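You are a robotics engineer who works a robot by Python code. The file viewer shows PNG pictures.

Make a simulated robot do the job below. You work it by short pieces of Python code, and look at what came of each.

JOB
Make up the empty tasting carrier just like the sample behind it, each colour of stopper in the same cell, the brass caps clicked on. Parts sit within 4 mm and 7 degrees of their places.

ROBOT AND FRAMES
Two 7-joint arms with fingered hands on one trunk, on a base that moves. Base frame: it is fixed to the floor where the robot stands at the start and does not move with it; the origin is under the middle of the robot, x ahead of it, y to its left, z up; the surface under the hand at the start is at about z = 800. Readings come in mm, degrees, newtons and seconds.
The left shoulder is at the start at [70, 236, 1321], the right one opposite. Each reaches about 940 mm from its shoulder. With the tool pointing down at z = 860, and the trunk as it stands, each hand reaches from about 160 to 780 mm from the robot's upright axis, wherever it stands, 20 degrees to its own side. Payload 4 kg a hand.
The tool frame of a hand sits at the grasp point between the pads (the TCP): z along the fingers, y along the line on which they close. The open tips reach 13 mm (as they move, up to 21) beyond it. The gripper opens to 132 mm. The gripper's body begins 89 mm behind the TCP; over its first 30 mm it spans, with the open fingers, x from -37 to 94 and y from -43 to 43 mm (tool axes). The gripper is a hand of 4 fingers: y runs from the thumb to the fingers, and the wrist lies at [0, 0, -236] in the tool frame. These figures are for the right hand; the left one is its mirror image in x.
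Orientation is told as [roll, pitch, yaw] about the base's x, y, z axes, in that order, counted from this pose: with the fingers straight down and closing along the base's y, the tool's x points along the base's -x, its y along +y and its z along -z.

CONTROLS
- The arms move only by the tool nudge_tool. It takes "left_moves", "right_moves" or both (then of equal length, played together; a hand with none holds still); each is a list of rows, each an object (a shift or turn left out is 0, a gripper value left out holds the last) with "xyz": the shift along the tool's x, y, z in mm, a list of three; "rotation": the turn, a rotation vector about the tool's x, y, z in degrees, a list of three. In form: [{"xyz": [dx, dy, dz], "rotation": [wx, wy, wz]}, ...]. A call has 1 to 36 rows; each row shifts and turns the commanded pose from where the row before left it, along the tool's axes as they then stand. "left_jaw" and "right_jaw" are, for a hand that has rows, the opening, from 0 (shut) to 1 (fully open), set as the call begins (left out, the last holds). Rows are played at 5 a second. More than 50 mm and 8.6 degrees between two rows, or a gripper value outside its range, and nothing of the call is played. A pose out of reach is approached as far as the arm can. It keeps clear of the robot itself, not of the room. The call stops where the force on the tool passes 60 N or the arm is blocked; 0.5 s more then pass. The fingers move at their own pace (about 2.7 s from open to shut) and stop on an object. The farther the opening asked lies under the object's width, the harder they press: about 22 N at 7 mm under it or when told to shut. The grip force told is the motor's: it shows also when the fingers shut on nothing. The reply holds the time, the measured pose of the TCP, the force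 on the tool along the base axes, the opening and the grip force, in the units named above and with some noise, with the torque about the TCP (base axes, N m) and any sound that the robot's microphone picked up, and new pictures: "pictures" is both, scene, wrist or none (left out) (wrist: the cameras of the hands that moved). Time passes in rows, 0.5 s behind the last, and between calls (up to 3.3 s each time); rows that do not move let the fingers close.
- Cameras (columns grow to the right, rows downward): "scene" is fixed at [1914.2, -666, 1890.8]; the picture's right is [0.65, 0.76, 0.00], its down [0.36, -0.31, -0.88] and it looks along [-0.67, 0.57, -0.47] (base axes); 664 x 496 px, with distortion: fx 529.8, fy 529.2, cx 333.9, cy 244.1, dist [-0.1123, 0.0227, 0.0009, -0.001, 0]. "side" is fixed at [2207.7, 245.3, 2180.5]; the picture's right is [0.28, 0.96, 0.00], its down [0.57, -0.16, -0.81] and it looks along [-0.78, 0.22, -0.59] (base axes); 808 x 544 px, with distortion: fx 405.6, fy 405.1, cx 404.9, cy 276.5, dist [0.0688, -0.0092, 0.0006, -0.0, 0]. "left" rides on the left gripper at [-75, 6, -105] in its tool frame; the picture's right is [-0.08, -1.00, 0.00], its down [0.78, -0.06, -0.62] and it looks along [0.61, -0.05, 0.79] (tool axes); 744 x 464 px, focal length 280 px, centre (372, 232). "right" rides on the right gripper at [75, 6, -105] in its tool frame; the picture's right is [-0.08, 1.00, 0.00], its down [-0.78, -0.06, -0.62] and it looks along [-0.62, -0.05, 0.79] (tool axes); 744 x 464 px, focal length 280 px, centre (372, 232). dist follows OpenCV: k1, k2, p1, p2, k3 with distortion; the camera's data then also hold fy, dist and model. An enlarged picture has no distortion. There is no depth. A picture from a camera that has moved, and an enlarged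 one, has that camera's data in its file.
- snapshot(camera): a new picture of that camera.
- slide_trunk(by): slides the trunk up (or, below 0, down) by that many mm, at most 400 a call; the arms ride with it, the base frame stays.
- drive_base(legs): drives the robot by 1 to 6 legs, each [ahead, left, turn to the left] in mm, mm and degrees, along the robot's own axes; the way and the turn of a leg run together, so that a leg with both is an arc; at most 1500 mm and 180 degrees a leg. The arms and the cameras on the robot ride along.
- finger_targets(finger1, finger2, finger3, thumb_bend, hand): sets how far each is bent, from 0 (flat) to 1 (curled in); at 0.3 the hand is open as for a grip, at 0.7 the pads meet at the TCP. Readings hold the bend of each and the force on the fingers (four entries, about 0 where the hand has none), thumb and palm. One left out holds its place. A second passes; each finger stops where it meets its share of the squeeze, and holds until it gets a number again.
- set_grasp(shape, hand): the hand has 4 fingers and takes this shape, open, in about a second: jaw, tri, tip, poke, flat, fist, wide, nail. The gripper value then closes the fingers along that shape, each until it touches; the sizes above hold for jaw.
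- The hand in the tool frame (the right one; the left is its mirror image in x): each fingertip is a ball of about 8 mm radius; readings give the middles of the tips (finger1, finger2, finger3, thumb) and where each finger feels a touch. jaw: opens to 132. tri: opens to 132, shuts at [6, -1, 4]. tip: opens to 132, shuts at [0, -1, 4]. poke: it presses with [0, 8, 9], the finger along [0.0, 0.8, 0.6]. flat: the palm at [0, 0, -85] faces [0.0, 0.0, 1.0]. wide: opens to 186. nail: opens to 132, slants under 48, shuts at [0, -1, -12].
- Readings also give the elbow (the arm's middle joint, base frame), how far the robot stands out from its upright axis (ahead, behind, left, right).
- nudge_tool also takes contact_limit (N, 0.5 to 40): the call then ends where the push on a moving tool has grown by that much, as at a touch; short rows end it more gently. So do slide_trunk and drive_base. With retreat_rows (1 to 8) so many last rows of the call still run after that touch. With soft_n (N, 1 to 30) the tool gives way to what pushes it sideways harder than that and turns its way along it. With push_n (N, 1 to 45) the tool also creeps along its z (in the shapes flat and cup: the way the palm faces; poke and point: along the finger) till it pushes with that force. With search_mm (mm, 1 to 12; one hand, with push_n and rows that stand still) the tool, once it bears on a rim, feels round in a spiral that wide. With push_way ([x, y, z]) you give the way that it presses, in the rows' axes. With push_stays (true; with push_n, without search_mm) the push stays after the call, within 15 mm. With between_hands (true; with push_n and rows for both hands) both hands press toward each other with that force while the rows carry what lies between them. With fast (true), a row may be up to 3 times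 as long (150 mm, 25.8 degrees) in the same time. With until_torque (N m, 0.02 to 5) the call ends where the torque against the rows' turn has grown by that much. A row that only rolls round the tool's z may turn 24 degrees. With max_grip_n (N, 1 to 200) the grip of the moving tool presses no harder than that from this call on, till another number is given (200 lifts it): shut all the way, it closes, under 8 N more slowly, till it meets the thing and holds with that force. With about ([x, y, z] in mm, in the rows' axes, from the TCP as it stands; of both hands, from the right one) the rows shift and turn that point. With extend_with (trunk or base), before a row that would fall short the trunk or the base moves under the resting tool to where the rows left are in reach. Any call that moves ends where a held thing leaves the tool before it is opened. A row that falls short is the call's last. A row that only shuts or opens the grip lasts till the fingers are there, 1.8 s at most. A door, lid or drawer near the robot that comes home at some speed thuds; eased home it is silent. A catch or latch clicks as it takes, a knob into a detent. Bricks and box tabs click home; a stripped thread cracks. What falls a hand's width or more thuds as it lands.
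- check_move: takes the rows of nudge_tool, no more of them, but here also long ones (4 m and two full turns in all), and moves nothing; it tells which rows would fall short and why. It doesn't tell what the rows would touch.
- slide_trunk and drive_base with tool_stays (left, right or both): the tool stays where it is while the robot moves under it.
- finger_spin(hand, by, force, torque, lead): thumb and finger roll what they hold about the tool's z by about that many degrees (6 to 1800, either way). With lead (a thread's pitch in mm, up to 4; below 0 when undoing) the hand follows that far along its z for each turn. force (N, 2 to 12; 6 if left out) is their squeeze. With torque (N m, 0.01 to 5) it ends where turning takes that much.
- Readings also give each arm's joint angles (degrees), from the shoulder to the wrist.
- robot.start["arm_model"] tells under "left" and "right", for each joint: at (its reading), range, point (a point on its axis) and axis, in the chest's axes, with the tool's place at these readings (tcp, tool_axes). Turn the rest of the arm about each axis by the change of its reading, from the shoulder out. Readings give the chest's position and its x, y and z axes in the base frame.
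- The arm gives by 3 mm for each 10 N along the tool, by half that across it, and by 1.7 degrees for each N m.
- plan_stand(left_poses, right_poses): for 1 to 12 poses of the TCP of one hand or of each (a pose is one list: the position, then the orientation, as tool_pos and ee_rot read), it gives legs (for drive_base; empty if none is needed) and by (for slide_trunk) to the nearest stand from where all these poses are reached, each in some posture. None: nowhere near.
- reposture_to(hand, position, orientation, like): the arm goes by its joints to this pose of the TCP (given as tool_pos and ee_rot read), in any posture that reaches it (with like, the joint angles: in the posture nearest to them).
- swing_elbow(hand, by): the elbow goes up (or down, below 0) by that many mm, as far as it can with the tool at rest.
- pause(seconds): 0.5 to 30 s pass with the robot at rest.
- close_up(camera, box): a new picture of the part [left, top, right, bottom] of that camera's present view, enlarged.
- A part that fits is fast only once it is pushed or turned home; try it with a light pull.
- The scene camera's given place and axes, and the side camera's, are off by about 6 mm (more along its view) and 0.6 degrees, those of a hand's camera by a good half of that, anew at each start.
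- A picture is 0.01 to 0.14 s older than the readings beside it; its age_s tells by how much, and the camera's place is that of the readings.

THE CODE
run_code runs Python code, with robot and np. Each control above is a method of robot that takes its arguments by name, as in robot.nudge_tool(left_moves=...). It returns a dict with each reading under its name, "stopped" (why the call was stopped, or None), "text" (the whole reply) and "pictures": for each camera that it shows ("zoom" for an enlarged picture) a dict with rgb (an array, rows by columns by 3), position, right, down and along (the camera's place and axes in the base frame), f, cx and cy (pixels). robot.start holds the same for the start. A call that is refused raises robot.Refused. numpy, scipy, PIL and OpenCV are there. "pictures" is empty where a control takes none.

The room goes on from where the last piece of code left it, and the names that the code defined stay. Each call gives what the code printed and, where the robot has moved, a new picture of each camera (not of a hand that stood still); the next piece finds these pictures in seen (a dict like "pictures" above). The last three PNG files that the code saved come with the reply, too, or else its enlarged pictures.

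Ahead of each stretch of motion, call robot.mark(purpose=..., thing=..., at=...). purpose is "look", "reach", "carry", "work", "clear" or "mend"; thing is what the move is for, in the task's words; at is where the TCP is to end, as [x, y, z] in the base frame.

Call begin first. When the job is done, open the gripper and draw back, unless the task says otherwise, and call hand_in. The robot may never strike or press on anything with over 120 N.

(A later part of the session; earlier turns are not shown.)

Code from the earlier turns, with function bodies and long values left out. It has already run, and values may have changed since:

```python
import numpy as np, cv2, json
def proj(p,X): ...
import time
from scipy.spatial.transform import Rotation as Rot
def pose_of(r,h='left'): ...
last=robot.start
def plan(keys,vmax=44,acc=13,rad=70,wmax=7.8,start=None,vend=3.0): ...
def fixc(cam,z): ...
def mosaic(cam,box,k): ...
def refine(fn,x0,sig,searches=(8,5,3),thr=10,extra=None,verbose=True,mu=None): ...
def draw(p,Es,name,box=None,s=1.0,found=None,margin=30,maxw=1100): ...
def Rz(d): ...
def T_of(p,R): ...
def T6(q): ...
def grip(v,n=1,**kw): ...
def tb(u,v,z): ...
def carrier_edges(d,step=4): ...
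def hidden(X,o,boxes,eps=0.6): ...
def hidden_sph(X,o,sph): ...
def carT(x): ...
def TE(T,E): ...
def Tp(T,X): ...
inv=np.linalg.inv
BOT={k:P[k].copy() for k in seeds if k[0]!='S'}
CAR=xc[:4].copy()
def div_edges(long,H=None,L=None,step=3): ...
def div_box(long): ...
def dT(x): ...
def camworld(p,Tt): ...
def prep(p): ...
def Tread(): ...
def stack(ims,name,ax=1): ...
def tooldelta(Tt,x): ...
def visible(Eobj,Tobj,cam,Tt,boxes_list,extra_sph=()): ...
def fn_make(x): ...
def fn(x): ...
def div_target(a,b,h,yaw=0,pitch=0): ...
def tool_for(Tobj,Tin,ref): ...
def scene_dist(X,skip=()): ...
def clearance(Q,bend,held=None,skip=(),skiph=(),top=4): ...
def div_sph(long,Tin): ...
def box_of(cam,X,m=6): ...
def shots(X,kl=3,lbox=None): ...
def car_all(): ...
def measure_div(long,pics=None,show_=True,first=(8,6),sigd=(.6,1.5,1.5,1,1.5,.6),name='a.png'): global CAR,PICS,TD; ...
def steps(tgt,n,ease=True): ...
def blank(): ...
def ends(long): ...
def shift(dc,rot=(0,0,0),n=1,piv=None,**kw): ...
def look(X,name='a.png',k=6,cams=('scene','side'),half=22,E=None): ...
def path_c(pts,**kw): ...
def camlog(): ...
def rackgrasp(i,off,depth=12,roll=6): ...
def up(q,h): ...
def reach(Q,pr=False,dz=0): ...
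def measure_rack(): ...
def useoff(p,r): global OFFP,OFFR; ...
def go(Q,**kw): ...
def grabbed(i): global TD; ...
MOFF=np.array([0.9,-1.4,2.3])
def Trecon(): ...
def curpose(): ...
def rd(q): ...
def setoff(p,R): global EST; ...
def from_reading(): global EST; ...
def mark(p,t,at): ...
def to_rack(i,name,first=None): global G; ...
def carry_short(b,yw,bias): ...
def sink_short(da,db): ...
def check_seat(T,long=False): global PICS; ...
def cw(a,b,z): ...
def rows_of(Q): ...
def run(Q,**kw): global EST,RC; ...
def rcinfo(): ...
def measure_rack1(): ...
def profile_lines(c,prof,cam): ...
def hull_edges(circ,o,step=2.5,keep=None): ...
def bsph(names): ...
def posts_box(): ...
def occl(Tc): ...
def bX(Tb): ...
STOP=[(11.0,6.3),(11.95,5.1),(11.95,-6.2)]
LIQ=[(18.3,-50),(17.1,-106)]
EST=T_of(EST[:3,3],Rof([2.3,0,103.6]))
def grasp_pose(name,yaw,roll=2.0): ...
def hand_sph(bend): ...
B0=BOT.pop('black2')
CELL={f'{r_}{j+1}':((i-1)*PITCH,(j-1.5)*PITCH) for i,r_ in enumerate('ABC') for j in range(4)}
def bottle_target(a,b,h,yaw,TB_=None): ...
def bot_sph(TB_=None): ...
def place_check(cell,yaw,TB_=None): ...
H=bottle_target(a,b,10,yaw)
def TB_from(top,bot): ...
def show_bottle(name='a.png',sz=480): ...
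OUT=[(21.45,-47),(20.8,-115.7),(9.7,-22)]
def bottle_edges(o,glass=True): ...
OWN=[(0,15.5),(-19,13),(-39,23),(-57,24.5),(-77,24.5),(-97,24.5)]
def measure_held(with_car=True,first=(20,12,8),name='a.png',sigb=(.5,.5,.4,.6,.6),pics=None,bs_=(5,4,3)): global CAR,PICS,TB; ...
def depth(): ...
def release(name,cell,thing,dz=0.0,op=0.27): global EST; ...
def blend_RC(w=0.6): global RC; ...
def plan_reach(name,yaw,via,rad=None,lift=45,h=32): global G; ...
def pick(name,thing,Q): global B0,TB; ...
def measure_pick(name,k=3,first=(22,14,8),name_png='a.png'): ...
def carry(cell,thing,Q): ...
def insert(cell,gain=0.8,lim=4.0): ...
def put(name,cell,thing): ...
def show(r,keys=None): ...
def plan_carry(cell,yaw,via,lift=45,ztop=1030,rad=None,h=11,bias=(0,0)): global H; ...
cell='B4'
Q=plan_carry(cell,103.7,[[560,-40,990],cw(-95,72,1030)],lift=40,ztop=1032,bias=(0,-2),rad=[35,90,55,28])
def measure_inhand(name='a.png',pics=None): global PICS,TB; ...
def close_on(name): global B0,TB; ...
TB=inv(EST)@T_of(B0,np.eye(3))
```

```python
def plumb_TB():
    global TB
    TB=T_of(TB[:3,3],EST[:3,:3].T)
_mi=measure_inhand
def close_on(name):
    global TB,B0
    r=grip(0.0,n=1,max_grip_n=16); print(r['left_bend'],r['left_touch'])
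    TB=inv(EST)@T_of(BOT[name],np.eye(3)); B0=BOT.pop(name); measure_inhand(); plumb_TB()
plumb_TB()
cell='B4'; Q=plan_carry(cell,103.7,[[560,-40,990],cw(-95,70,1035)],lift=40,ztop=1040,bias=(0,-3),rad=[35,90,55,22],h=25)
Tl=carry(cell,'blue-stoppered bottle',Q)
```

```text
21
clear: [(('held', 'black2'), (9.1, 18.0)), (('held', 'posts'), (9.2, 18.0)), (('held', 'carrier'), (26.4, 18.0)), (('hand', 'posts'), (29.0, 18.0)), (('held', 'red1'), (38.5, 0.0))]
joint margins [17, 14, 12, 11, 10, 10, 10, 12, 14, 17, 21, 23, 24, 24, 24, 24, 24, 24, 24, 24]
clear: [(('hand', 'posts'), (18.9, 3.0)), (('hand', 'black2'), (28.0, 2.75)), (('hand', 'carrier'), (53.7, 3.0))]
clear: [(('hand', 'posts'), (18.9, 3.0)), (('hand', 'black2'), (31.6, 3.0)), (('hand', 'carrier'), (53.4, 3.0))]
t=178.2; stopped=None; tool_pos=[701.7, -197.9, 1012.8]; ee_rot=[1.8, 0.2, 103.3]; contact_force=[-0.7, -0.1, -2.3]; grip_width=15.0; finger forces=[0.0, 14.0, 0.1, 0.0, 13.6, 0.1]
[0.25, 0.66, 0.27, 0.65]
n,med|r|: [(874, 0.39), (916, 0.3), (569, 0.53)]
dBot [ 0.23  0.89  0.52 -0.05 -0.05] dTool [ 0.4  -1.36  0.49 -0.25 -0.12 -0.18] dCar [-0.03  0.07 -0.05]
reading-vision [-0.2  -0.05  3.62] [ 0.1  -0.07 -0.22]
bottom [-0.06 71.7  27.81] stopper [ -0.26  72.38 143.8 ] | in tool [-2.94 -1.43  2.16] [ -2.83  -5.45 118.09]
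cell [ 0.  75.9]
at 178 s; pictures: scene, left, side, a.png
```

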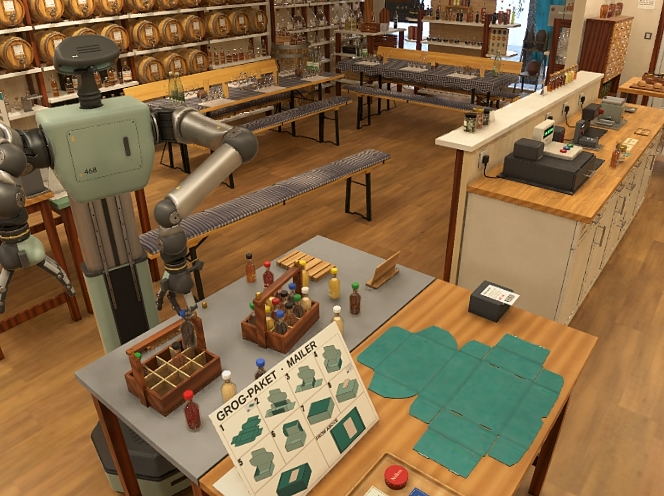

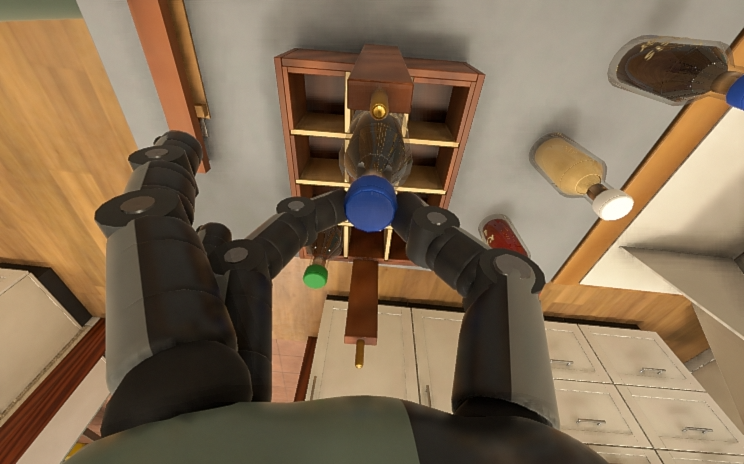

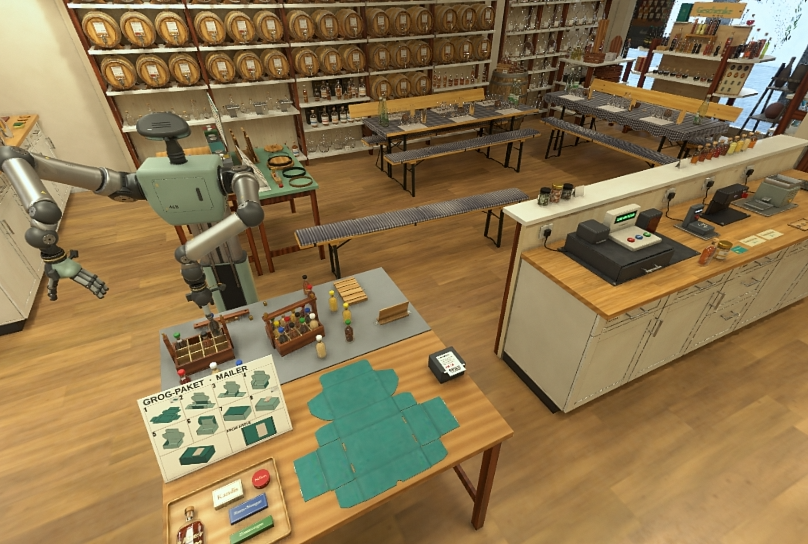

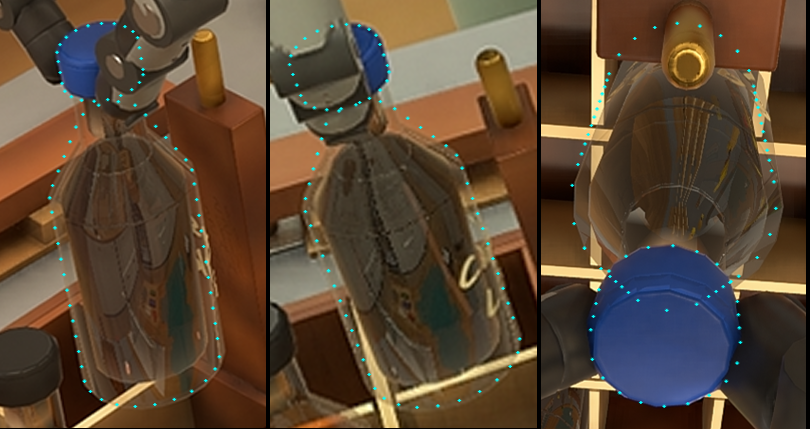

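```python
def grads(p):
    if 'gx' not in p:
        f=cv2.GaussianBlur(np.log(p['rgb'].astype(np.float32)+25),(0,0),0.9); p['gx']=cv2.Sobel(f,cv2.CV_32F,1,0,ksize=3)/8; p['gy']=cv2.Sobel(f,cv2.CV_32F,0,1,ksize=3)/8
    return p['gx'],p['gy']
def edge_score(p,E,tolmm=0.3):
    gx,gy=grads(p); q=proj(p,E[:,:3]); t=proj(p,E[:,:3]+0.3*E[:,3:6])-q; t/=np.linalg.norm(t,axis=1)[:,None]+1e-12; n=np.stack([-t[:,1],t[:,0]],1)
    sc=p['f']/np.linalg.norm(E[:,:3]-p['position'],axis=1); best=np.zeros(len(q))
    for o in(-tolmm,-tolmm/2,0,tolmm/2,tolmm):
        w=(q+n*(o*sc)[:,None]-0.5).astype(np.float32)
        a=cv2.remap(gx,w[None,:,0],w[None,:,1],cv2.INTER_LINEAR)[0]; b=cv2.remap(gy,w[None,:,0],w[None,:,1],cv2.INTER_LINEAR)[0]
        gn=np.linalg.norm(a*n[:,:1]+b*n[:,1:],axis=1); gt=np.linalg.norm(a*t[:,:1]+b*t[:,1:],axis=1)
        best=np.maximum(best,np.tanh(np.maximum(gn-1.5*gt,0)/0.04))
    return best.sum()
def search_lean(C,T1,Tb,oc,bs,rng=3.0):
    Es=[]; own=[np.r_[Tp(Tb,[0,0,0]),15.5]]
    for c_ in C:
        o=Tp(inv(Tb),c_['position']); e=np.vstack([hull_edges(OUT,o,1.5,lambda X:X[:,2]<-30),hull_edges(LIQ,o,2.5,lambda X:(X[:,2]<-53)&(X[:,2]>-104))])
        vv=visible(e,Tb,c_,T1,oc,bs)&~hidden_sph(Tp(Tb,e[:,:3]),np.array(c_['position']),own); Es.append(e[vv])
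    g=np.arange(-rng,rng+.01,0.2); Sc=np.zeros((len(C),len(g),len(g)))
    for i,rx in enumerate(g):
        for j,ry in enumerate(g):
            T=T_of(Tb[:3,3],Rot.from_rotvec(np.radians(Rz(CAR[3])@[rx,ry,0])).as_matrix()@Tb[:3,:3])
            for k,(c_,e) in enumerate(zip(C,Es)):
                if len(e)>3: Sc[k,i,j]=edge_score(c_,TE(T,e))
    St=Sc.sum(0); i,j=np.unravel_index(St.argmax(),St.shape); far=np.hypot(*np.meshgrid(g-g[i],g-g[j],indexing='ij'))>0.9
    print('lean',round(g[i],1),round(g[j],1),'score',round(St[i,j]),'of',sum(len(e) for e in Es),'next',round(St[far].max()))
    return Rot.from_rotvec(np.radians(Rz(CAR[3])@[g[i],g[j],0])).as_matrix()
def measure_held(first=(20,12,8),name='a.png',pics=None,sigb=None):
    global TB,CAR,PICS
    p0,R0_=pose_of(last); Tt=T_of(0.5*(EST[:3,3]+p0-MOFF),EST[:3,:3]); Ec=car_all(); Tc0=carT(CAR)
    if pics is None:
        Xall=np.vstack([bX(Tt@TB),Tp(Tc0,Ec[:,:3])])
        pics=dict(scene=prep(fixc('scene',mosaic('scene',box_of('scene',Xall),6))),side=prep(fixc('side',mosaic('side',box_of('side',Xall),6))),left=prep(mosaic('left',box_of('left',Xall,10),3)))
    PICS=pics
    for p_ in pics.values(): grads(p_)
    def parts(x):
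        T1=tooldelta(Tt,x[5:11]); Tb=T1@TB@dT(np.r_[x[:5],0]); Tc=carT(CAR+[x[11],x[12],0,x[13]])
        return T1,Tb,Tc,[pics['scene'],pics['side'],camworld(pics['left'],T1)]
    def fn(x):
        T1,Tb,Tc,C=parts(x); b=TE(Tc,Ec)
        return [(c_,np.vstack([TE(Tb,e),b[v]])) for c_,e,v in zip(C,EB,V)]
    x=np.zeros(14); bs=bsph(list(BOT)); tb0=TB.copy()
    for stg,se in enumerate([first,(6,5,4),(3,2.5)]):
        T1,Tb,Tc,C=parts(x); oc=occl(Tc)
        if stg==2:
            Rl=search_lean(C,T1,Tb,oc,bs); TB=inv(T1)@T_of(Tb[:3,3],Rl@Tb[:3,:3]); x[:5]=0; T1,Tb,Tc,C=parts(x)
        EB=[];V=[]; own=[np.r_[Tp(Tb,[0,0,z]),r] for z,r in OWN]
        for c_ in C:
            o=Tp(inv(Tb),c_['position']); e=bottle_edges(o) if stg==2 else hull_edges(STOP,o,1.0); vv=visible(e,Tb,c_,T1,oc,bs)
            vv&=(e[:,2]>-10)|~hidden_sph(Tp(Tb,e[:,:3]),np.array(c_['position']),own[:1])
            if stg==0: vv[:]=False
            EB.append(e[vv]); V.append(visible(Ec,Tc,c_,T1,oc,bs+own))
        sig=np.r_[[.5,.5,.8,.01,.01] if stg<2 else [.2,.2,.3,.2,.2],[2,2,1.5],[.3]*3,[.3,.3,.2]]
        x=refine(fn,x,sig,searches=se,mu=np.zeros(14),thr=6,verbose=stg==2)
    T1,Tb,Tc,C=parts(x); TB=TB@dT(np.r_[x[:5],0]); CAR=CAR+[x[11],x[12],0,x[13]]; print('dTool',x[5:11],'dCar',x[11:14]); setoff(T1[:3,3],T1[:3,:3])
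    Tl=inv(Tc)@Tb; print('bottom',Tp(Tl,[0,0,-116]),'stopper',Tl[:3,3],'| in tool',TB[:3,3],Tp(TB,[0,0,-116])); show_bottle(name,330); return Tl
t0=time.time(); Tl=measure_held(pics=PICS); print(time.time()-t0)
```

```text
lean -0.2 -1.2 score 475 of 591 next 433
n,med|r|: [(871, 0.38), (908, 0.29), (592, 0.47)]
dTool [ 0.65 -0.79 -0.72  0.02  0.02  0.01] dCar [ 0.02 -0.   -0.01]
reading-vision [-0.3   0.06  3.68] [ 0.08 -0.08 -0.22]
bottom [ 2.4  72.04 28.26] stopper [ -0.3   72.48 144.23] | in tool [-3.17 -1.32  1.68] [ -3.25  -7.87 117.49]
3.706115484237671
at 178 s; pictures: a.png
```

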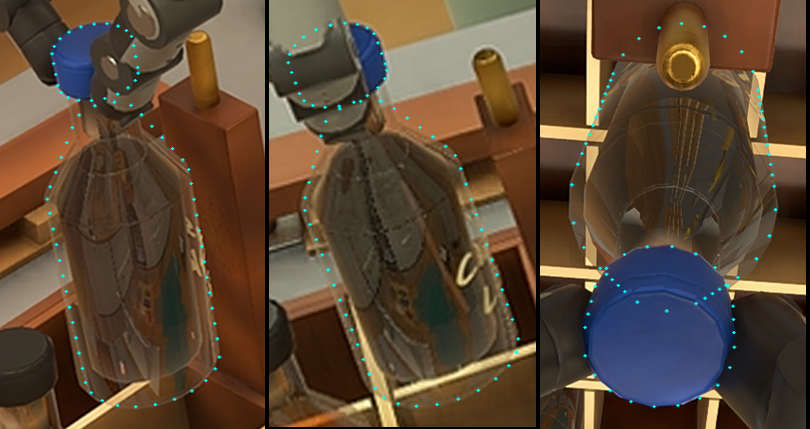

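```python
put('blue1','B4','blue-stoppered bottle')
c0=curpose()
Q=plan_reach('red1',100,[cw(-70,78,1000),[560,30,985]],lift=50,rad=[25,50,90,30]); blank()
```

```text
t=182.7; stopped=None; tool_pos=[703.1, -195.4, 927.2]; ee_rot=[3.4, -0.2, 103.3]; contact_force=[-0.9, -0.3, 0.0]; grip_width=15.1; finger forces=[0.0, 14.5, 0.0, 0.1, 13.9, 0.0]
foot by reading [  0.79  76.3  -56.01]
t=184.4; stopped=None; tool_pos=[701.7, -195.2, 925.5]; ee_rot=[3.4, -0.2, 103.3]; contact_force=[-0.3, -0.1, 0.4]; grip_width=35.2; finger forces=[0.1, 0.0, 0.0, 0.0, 0.0, 0.1]
20
clear: [(('hand', 'blue1'), (13.8, 0.0)), (('hand', 'red1'), (18.2, 17.0)), (('hand', 'posts'), (19.6, 2.5)), (('hand', 'black1'), (31.0, 17.0))]
joint margins [24, 23, 23, 23, 24, 24, 24, 22, 18, 15, 13, 12, 11, 12, 13, 15, 17, 19, 20]
clear: [(('hand', 'black1'), (3.2, 1.0)), (('hand', 'sample'), (49.5, 1.0))]
clear: [(('hand', 'black1'), (5.5, 0.0)), (('hand', 'sample'), (50.4, 1.0))]
at 184 s; pictures: scene, left, side, z.png
```

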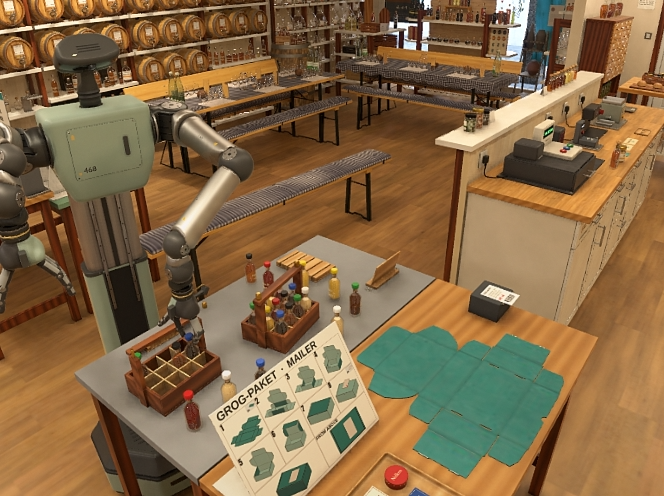

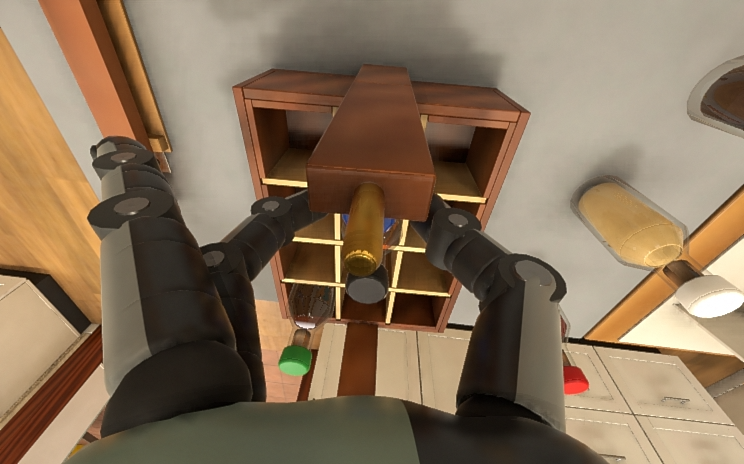

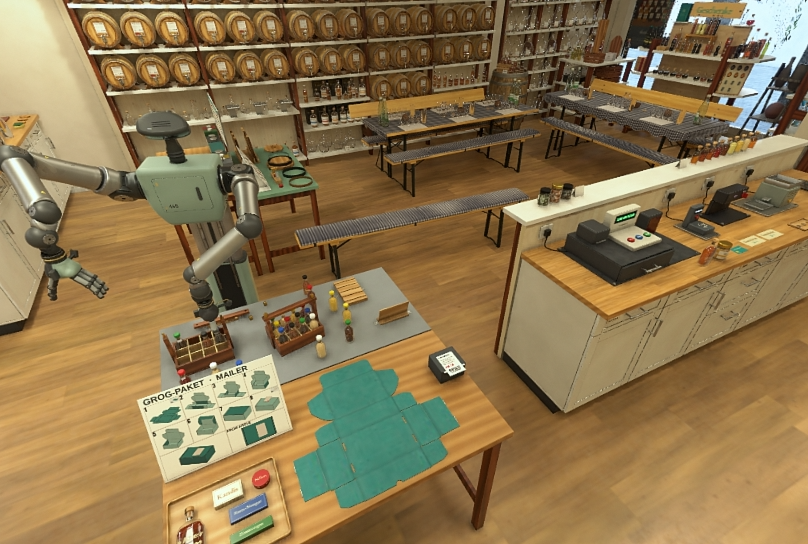

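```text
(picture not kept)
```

```python
def minclear(qs,bends,skip=()):
    m=1e9
    for bd in bends:
        hs=hand_sph(bd)
        for q in qs:
            for k,d in scene_dist(Tp(T6(q),hs[:,:3]),skip).items(): m=min(m,(d-hs[:,3]).min())
    return m
BO=[0.05,0.59,0.05,0.59]; BH=[0.28,0.655,0.28,0.65]
TB0=TB_from([0,0,4.5],[0,-4.5,120.4])
def yaws_place(cell,rng=range(14,200,15)):
    a,b=CELL[cell]; print(cell,{y:int(minclear([bottle_target(a,b,h,y,TB0) for h in(0,-30,-57)],(BH,BO,[.15,.62,.15,.62]),('table',))) for y in rng})
def yaws_pick(name,rng=range(10,200,15)):
    print(name,{y:int(minclear([up(grasp_pose(name,y),h) for h in(0,30)],(BH,BO),(name,'table'))) for y in rng})
yaws_pick('red1'); yaws_place('A4'); yaws_pick('yellow1'); yaws_pick('black1'); yaws_pick('yellow2'); yaws_pick('white1'); yaws_pick('green2')
```

```text
red1 {10: 51, 25: 55, 40: 44, 55: 24, 70: 5, 85: -4, 100: 5, 115: -4, 130: 4, 145: 24, 160: 44, 175: 63, 190: 66}
A4 {14: 12, 29: 22, 44: 17, 59: 12, 74: 4, 89: -1, 104: -3, 119: 0, 134: -9, 149: -11, 164: 0, 179: 12, 194: 14}
yellow1 {10: 46, 25: 46, 40: 46, 55: 46, 70: 47, 85: 48, 100: 42, 115: 19, 130: 9, 145: 15, 160: 10, 175: 8, 190: 6}
black1 {10: 56, 25: 54, 40: 55, 55: 53, 70: 45, 85: 39, 100: 37, 115: 39, 130: 45, 145: 53, 160: 62, 175: 70, 190: 75}
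yellow2 {10: 58, 25: 60, 40: 69, 55: 64, 70: 44, 85: 20, 100: 8, 115: 15, 130: 8, 145: 24, 160: 19, 175: 15, 190: 13}
white1 {10: 30, 25: 37, 40: 30, 55: 22, 70: 7, 85: -1, 100: -3, 115: -2, 130: -3, 145: 3, 160: 15, 175: 33, 190: 56}
green2 {10: 71, 25: 62, 40: 42, 55: 19, 70: 4, 85: 12, 100: 4, 115: 18, 130: 10, 145: 17, 160: 8, 175: 22, 190: 30}
at 184 s; pictures: none, as the robot has not moved
```

```python
c0=curpose()
Q=plan_reach('red1',42,[cw(-70,78,1000)+list(c0[3:]),[560,30,985]],lift=50,rad=[25,50,90,30])
pick('red1','red-stoppered bottle',Q)
cell='A4'; Q=plan_carry(cell,40,[[560,0,990],cw(-110,110,1030)],lift=40,ztop=1035,bias=(-2,0),rad=[35,90,55,22],h=22)
```

```text
21
clear: [(('hand', 'blue1'), (13.7, 0.0)), (('hand', 'posts'), (19.1, 2.5)), (('hand', 'red1'), (19.1, 18.0)), (('hand', 'black2'), (35.1, 0.0))]
joint margins [24, 23, 23, 23, 24, 24, 24, 23, 19, 16, 14, 12, 11, 11, 11, 12, 14, 16, 18, 19]
clear: [(('hand', 'black1'), (52.5, 1.0)), (('hand', 'sample'), (60.5, 1.0))]
clear: [(('hand', 'black1'), (42.2, 1.0)), (('hand', 'rack'), (56.2, 0.0))]
t=189.6; stopped=None; tool_pos=[493.8, 229.2, 954.1]; ee_rot=[2.1, 0.1, 42.1]; contact_force=[-0.9, -0.7, -0.7]; grip_width=39.9; finger forces=[0.1, 0.0, 0.0, 0.0, 0.1, 0.1]
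dTool [ 0.74  1.15 -0.05]
reading-vision [ 0.47 -1.5   3.01] [ 0.02  0.07 -0.06]
a.png origin 266 59 scale 0.83
off [1.21 2.73 0.34]
t=190.9; stopped=None; tool_pos=[492.7, 225.5, 921.7]; ee_rot=[2.2, 0.2, 42.1]; contact_force=[-0.2, 0.4, 0.5]; grip_width=39.9; finger forces=[0.0, 0.0, 0.1, 0.0, 0.0, 0.1]
dTool [-0.11 -0.52 -0.08]
reading-vision [ 0.81 -1.47  2.88] [ 0.02  0.14 -0.06]
a.png origin 246 46 scale 0.6973
off in tool [ 0.84 -0.58 -0.09]
t=192.6; stopped=None; tool_pos=[492.9, 225.8, 921.3]; ee_rot=[2.1, 0.1, 42.1]; contact_force=[-0.8, -0.4, -0.5]; grip_width=17.3; finger forces=[0.0, 14.2, 0.1, 0.0, 14.1, 0.0]
[0.12, 0.66, 0.09, 0.64] [None, [0.5, 10.2, 4.9], None, [1.2, -10.3, 3.7]]
n,med|r|: [(232, 1.35)]
d [ 1.36 -1.55 -0.09 -0.97] in tool [ 0.51 -1.38  4.89] [ -1.67  -5.41 120.8 ]
a.png origin 257 51 scale 0.8556
21
clear: [(('held', 'blue1'), (11.4, 18.0)), (('held', 'carrier'), (22.3, 18.0)), (('held', 'posts'), (24.8, 18.0)), (('held', 'black2'), (30.1, 18.0)), (('hand', 'black1'), (45.5, 2.25))]
joint margins [22, 20, 18, 16, 14, 12, 11, 11, 11, 12, 14, 16, 19, 22, 23, 23, 24, 24, 24, 23]
clear: [(('hand', 'blue1'), (21.9, 3.0)), (('hand', 'black2'), (24.8, 3.0)), (('hand', 'posts'), (25.3, 3.0))]
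clear: [(('hand', 'black2'), (19.6, 3.0)), (('hand', 'blue1'), (22.2, 3.0)), (('hand', 'posts'), (25.3, 3.0))]
at 193 s; pictures: scene, left, side, a.png
```

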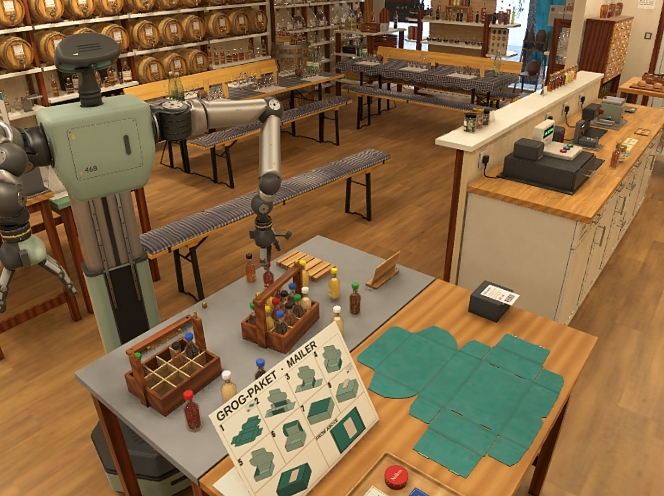

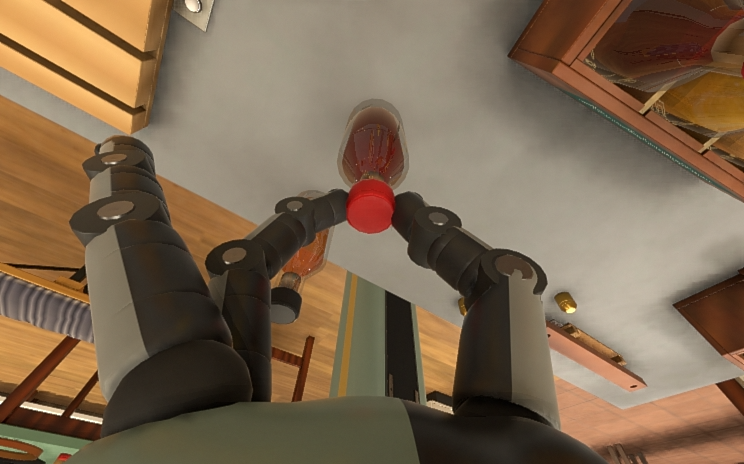

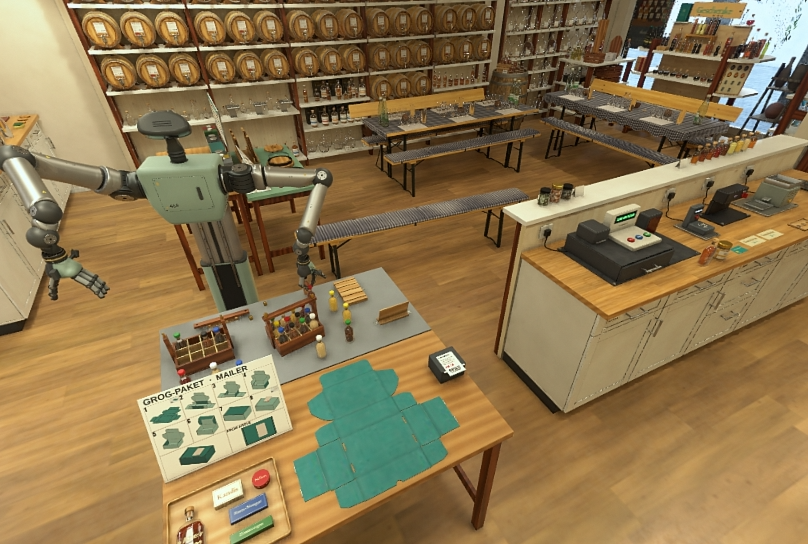

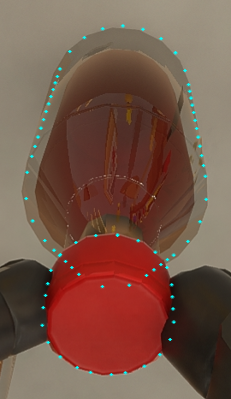

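```python
Tl=carry(cell,'red-stoppered bottle',Q)
```

```text
t=197.7; stopped=None; tool_pos=[649.9, -202.9, 1008.3]; ee_rot=[1.9, -0.1, 39.9]; contact_force=[-0.7, 0.0, -2.3]; grip_width=17.0; finger forces=[0.0, 13.8, 0.0, 0.1, 13.7, 0.0]
[0.26, 0.66, 0.26, 0.64]
lean -1.0 0.0 score 404 of 550 next 363
n,med|r|: [(827, 0.4), (900, 0.32), (745, 0.51)]
dTool [-0.83 -0.89 -0.9   0.02 -0.49  0.04] dCar [ 0.11 -0.06 -0.  ]
reading-vision [ 0.98 -0.08  3.15] [-0.03  0.21 -0.15]
bottom [-52.62  74.03  21.99] stopper [-53.52  76.49 137.96] | in tool [-0.45 -1.15  4.  ] [  0.4   -7.37 119.83]
cell [-50.6  75.9]
at 198 s; pictures: scene, left, side, a.png
```

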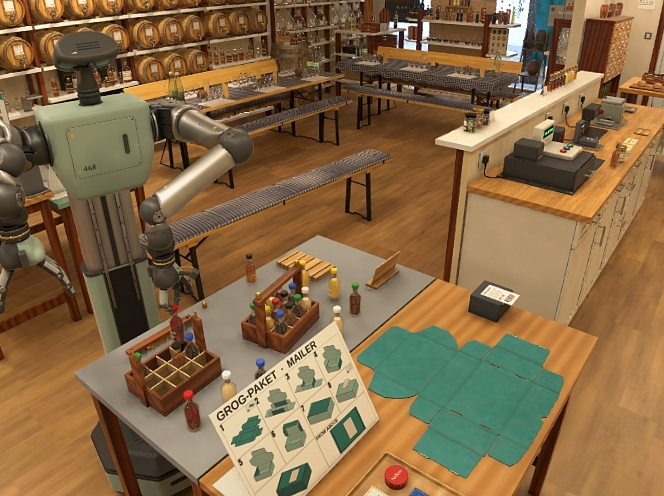

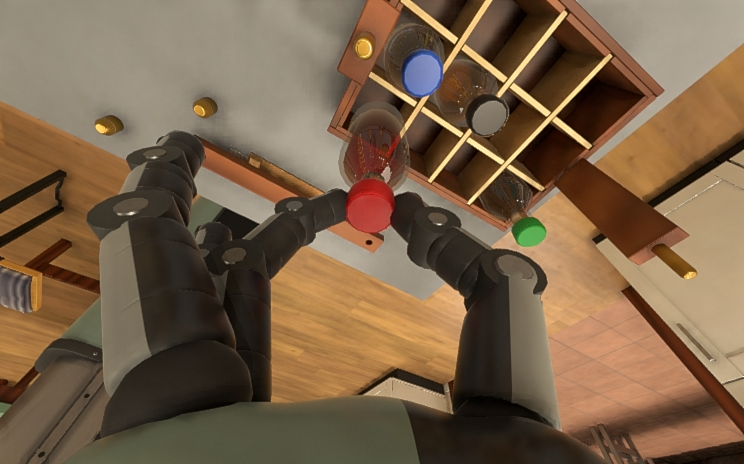

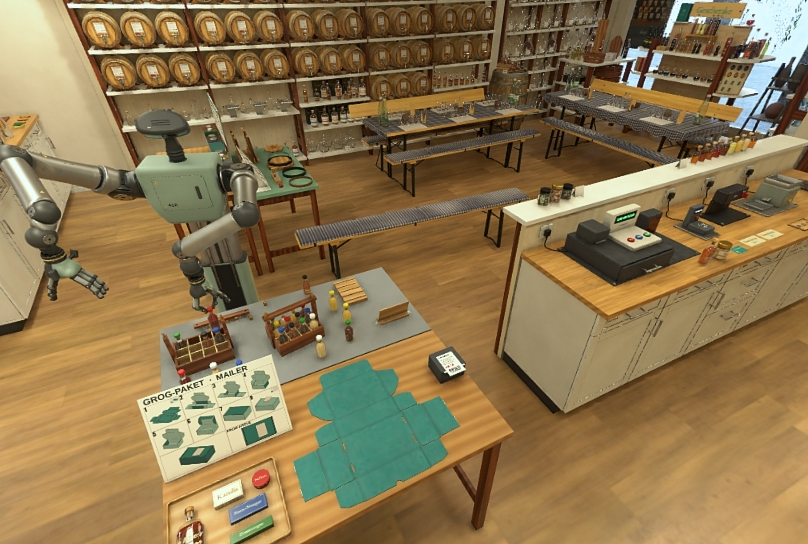

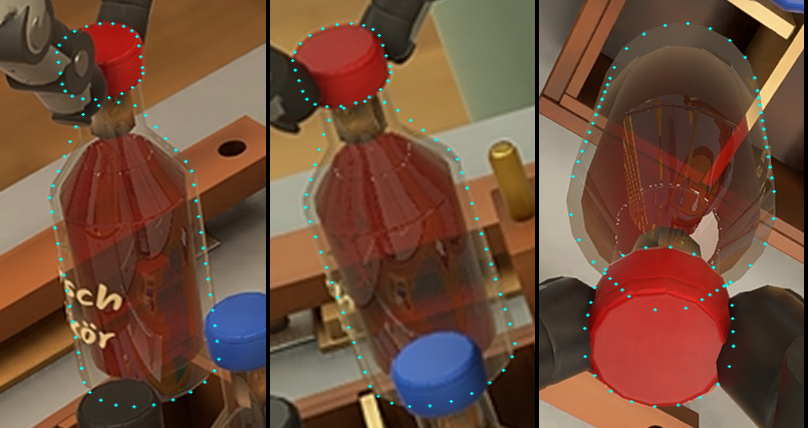

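```python
put('red1','A4','red-stoppered bottle')
yaws_place('A3',range(14,200,10)); yaws_pick('yellow1'); blank()
```

```text
t=201.9; stopped=None; tool_pos=[653.2, -203.6, 929.3]; ee_rot=[3.3, -0.3, 39.7]; contact_force=[0.0, -0.7, -0.1]; grip_width=17.0; finger forces=[0.0, 14.3, 0.0, 0.0, 14.3, 0.1]
foot by reading [-50.12  76.38 -56.21]
t=203.7; stopped=None; tool_pos=[652.5, -205.5, 928.4]; ee_rot=[3.3, -0.3, 39.7]; contact_force=[-0.4, -0.3, -0.6]; grip_width=34.9; finger forces=[0.0, 0.0, 0.0, 0.0, 0.1, 0.1]
A3 {14: -2, 24: -1, 34: 1, 44: 6, 54: 11, 64: 10, 74: 4, 84: 0, 94: -2, 104: -3, 114: -2, 124: 0, 134: 5, 144: 10, 154: 10, 164: 4, 174: -4, 184: -4, 194: -3}
yellow1 {10: 46, 25: 46, 40: 46, 55: 46, 70: 47, 85: 48, 100: 49, 115: 49, 130: 48, 145: 47, 160: 25, 175: 8, 190: 6}
at 204 s; pictures: scene, left, side, z.png
```

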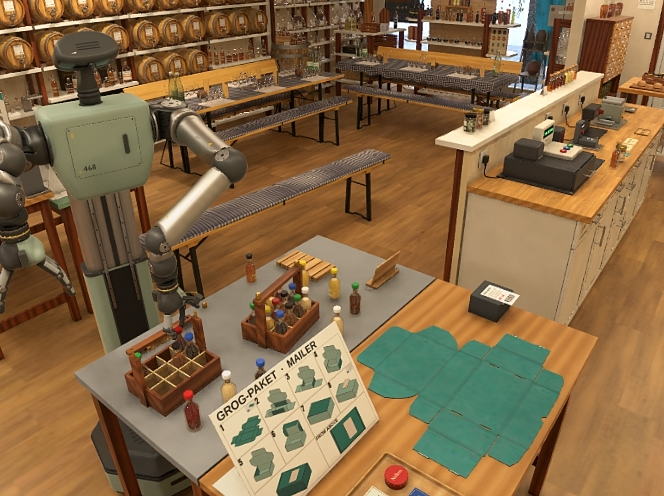

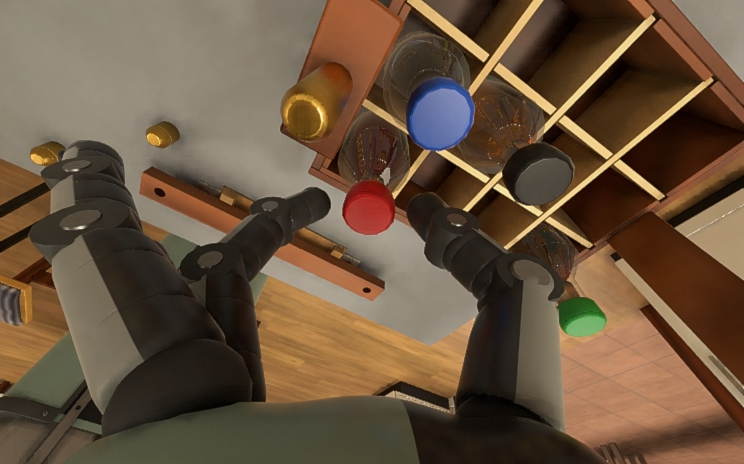

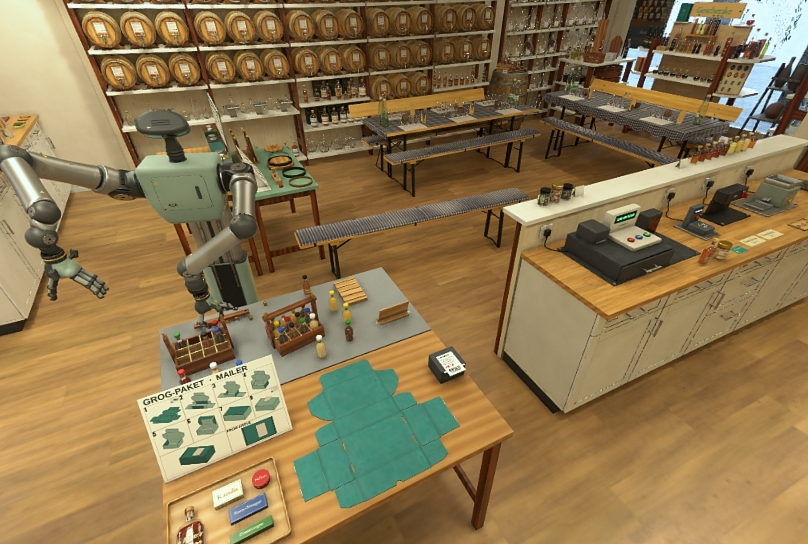

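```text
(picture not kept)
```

```python
c0=curpose()
Q=plan_reach('yellow1',57,[[590,-60,990],[545,200,985]],lift=50,rad=[25,90,90,30])
pick('yellow1','yellow-stoppered bottle',Q)
cell='A3'; Q=plan_carry(cell,58,[[530,200,975],[560,-60,1000],cw(-125,30,1035)],lift=40,ztop=1035,bias=(-2,-2),rad=[35,90,90,55,22],h=22)
```

```text
20
clear: [(('hand', 'red1'), (16.4, 0.0)), (('hand', 'yellow1'), (19.1, 17.0)), (('hand', 'posts'), (23.4, 2.25)), (('hand', 'blue1'), (30.5, 0.0))]
joint margins [22, 22, 22, 22, 22, 22, 20, 17, 15, 15, 15, 17, 20, 21, 22, 23, 25, 28, 29]
clear: [(('hand', 'rack'), (46.6, 1.0)), (('hand', 'sample'), (59.2, 0.25))]
clear: [(('hand', 'rack'), (47.5, 1.0)), (('hand', 'sample'), (61.5, 0.0))]
t=208.6; stopped=None; tool_pos=[576.3, 329.3, 954.7]; ee_rot=[2.3, 0.1, 56.9]; contact_force=[0.2, -0.2, -1.3]; grip_width=39.1; finger forces=[0.0, 0.0, 0.1, 0.0, 0.0, 0.1]
dTool [ 1.61  1.45 -0.02]
reading-vision [ 0.92 -2.31  3.14] [ 0.05  0.15 -0.16]
a.png origin 258 57 scale 0.8304
off [4.05 2.25 0.6 ]
t=209.7; stopped=None; tool_pos=[570.4, 327.5, 923.7]; ee_rot=[2.5, 0.2, 56.9]; contact_force=[0.5, 0.2, 0.2]; grip_width=39.1; finger forces=[0.1, 0.0, 0.0, 0.0, 0.0, 0.1]
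dTool [-0.19  0.13 -0.04]
reading-vision [ 0.11 -1.85  3.55] [ 0.07  0.26 -0.16]
a.png origin 264 40 scale 0.7016
off in tool [ 0.58  0.91 -1.15]
t=211.4; stopped=None; tool_pos=[570.8, 327.6, 923.4]; ee_rot=[2.3, 0.1, 56.7]; contact_force=[0.4, -0.1, 0.2]; grip_width=16.0; finger forces=[0.1, 14.8, 0.0, 0.0, 14.8, 0.0]
[0.09, 0.65, 0.1, 0.65] [None, [-0.4, 11.4, 4.9], None, [0.5, -10.6, 2.9]]
n,med|r|: [(231, 0.93)]
d [ 0.53  1.33  0.71 -0.68] in tool [-0.06  0.    5.95] [ -1.66  -5.96 121.78]
a.png origin 255 44 scale 0.8675
26
clear: [(('held', 'rack'), (1.6, 0.0)), (('held', 'red1'), (11.1, 23.0)), (('held', 'black2'), (11.4, 23.0)), (('held', 'carrier'), (22.3, 23.0)), (('held', 'sample'), (27.2, 4.25))]
joint margins [30, 27, 25, 24, 23, 22, 18, 14, 12, 10, 10, 10, 12, 14, 17, 21, 23, 23, 24, 23, 24, 24, 24, 23, 23]
clear: [(('hand', 'black2'), (15.7, 3.0)), (('hand', 'red1'), (16.0, 3.0)), (('hand', 'posts'), (29.6, 3.0))]
clear: [(('hand', 'black2'), (13.4, 3.0)), (('hand', 'red1'), (14.1, 3.0)), (('hand', 'posts'), (29.6, 3.0))]
at 211 s; pictures: scene, left, side, a.png
```

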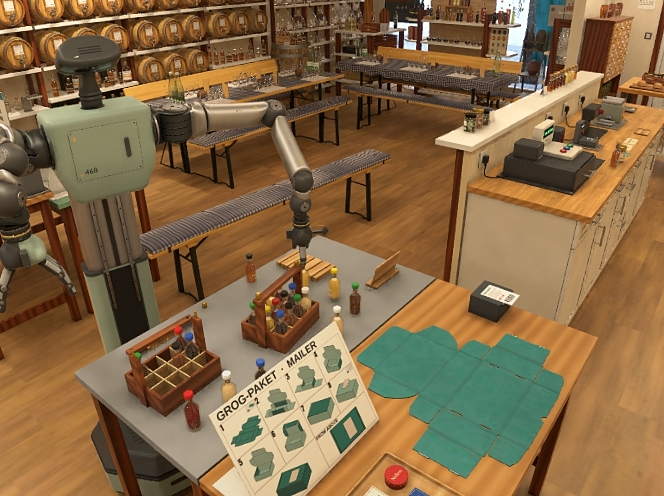

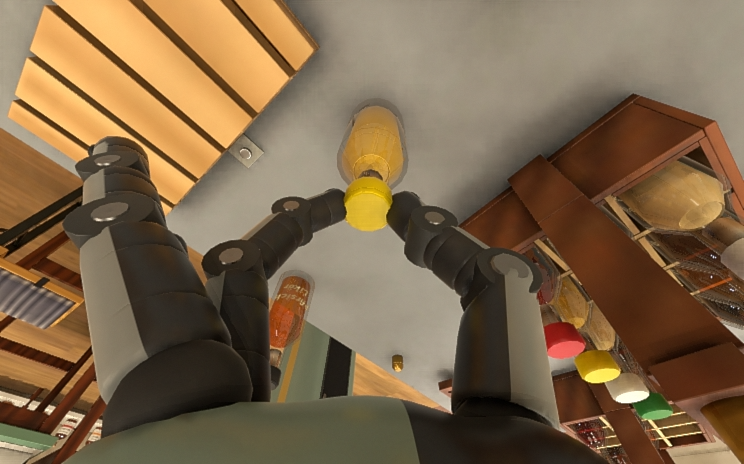

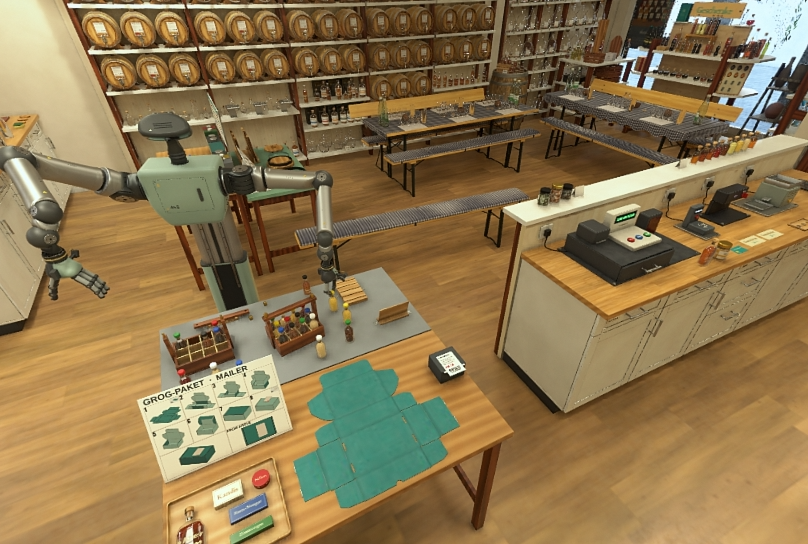

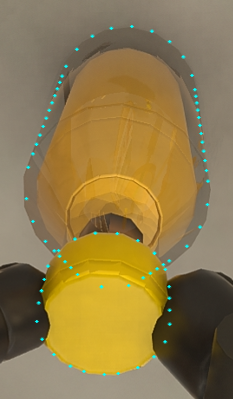

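```python
_sd=scene_dist
def scene_dist(X,skip=()):
    out=_sd(X,tuple(skip)+('rack',))
    if 'rack' not in skip:
        Xl=Tp(inv(T_of(np.array([448.8,434,798]),Rz(10.68))),X); q=np.maximum(np.array([-105,-60,0])-Xl,Xl-np.array([105,60,24])); out['rack']=np.linalg.norm(np.maximum(q,0),axis=1)
    return out
Tl=carry(cell,'yellow-stoppered bottle',Q)
```

```text
t=217.7; stopped=None; tool_pos=[661.2, -259.0, 1008.2]; ee_rot=[1.9, 0.1, 57.3]; contact_force=[0.2, -0.5, -3.0]; grip_width=16.1; finger forces=[0.0, 14.7, 0.1, 0.1, 14.6, 0.0]
[0.26, 0.65, 0.27, 0.65]
lean -0.6 -1.0 score 449 of 580 next 386
n,med|r|: [(828, 0.36), (879, 0.31), (676, 0.69)]
dTool [-1.84 -0.53 -0.68 -0.24 -0.16 -0.56] dCar [-0.06  0.07 -0.02]
reading-vision [ 1.11 -2.2   2.38] [ 0.07 -0.13 -0.14]
bottom [-53.67  20.37  20.83] stopper [-56.08  22.32 136.79] | in tool [-0.36 -0.08  5.87] [ -1.21  -7.16 121.66]
cell [-50.6  25.3]
at 218 s; pictures: scene, left, side, a.png
```

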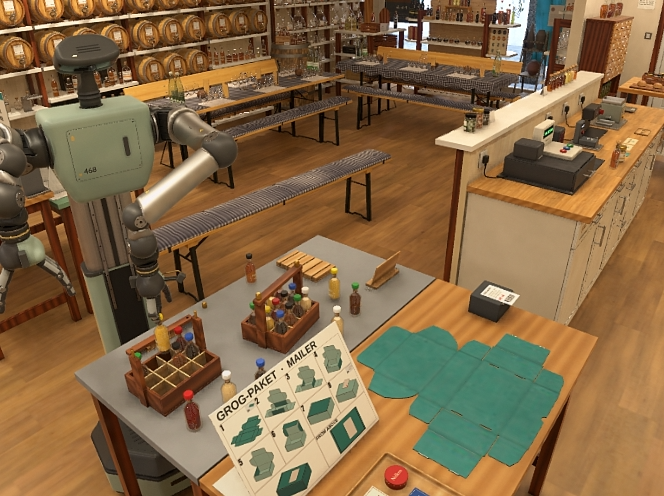

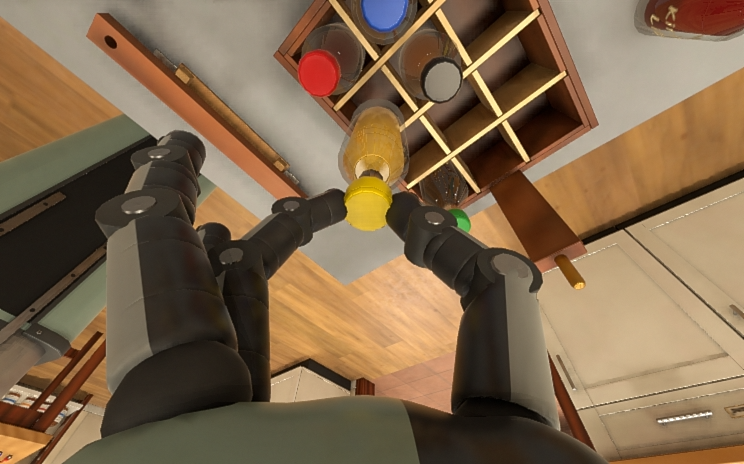

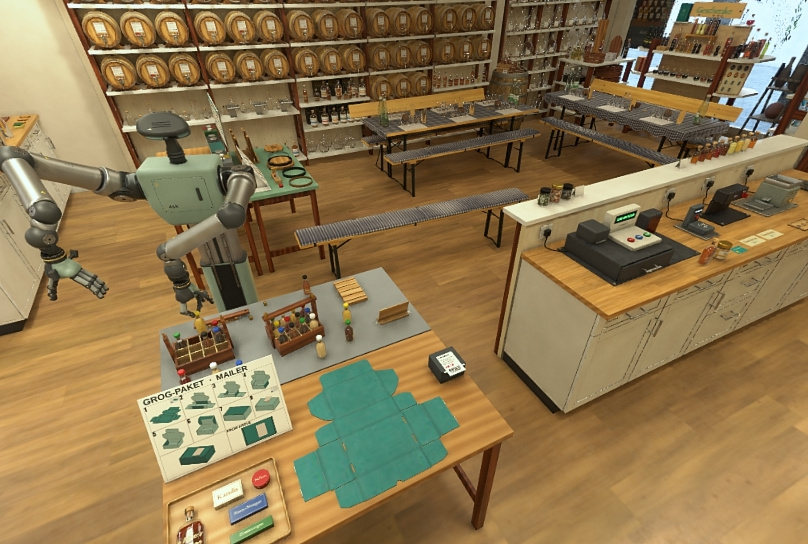

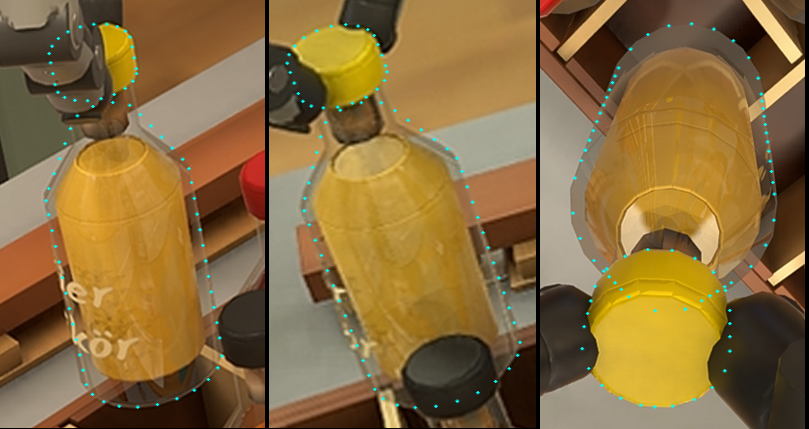

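```python
import inspect
put('yellow1','A3','yellow-stoppered bottle')
```

```text
t=221.8; stopped=None; tool_pos=[665.3, -254.7, 931.0]; ee_rot=[3.4, -0.1, 57.4]; contact_force=[0.8, -0.3, 0.6]; grip_width=16.4; finger forces=[0.0, 15.3, 0.0, 0.0, 15.5, 0.0]
foot by reading [-51.18  24.81 -56.33]
t=223.6; stopped=None; tool_pos=[665.5, -254.2, 929.1]; ee_rot=[3.4, -0.1, 57.3]; contact_force=[-0.7, 0.6, -0.1]; grip_width=36.1; finger forces=[0.0, 0.1, 0.0, 0.0, 0.0, 0.0]
at 224 s; pictures: scene, left, side
```

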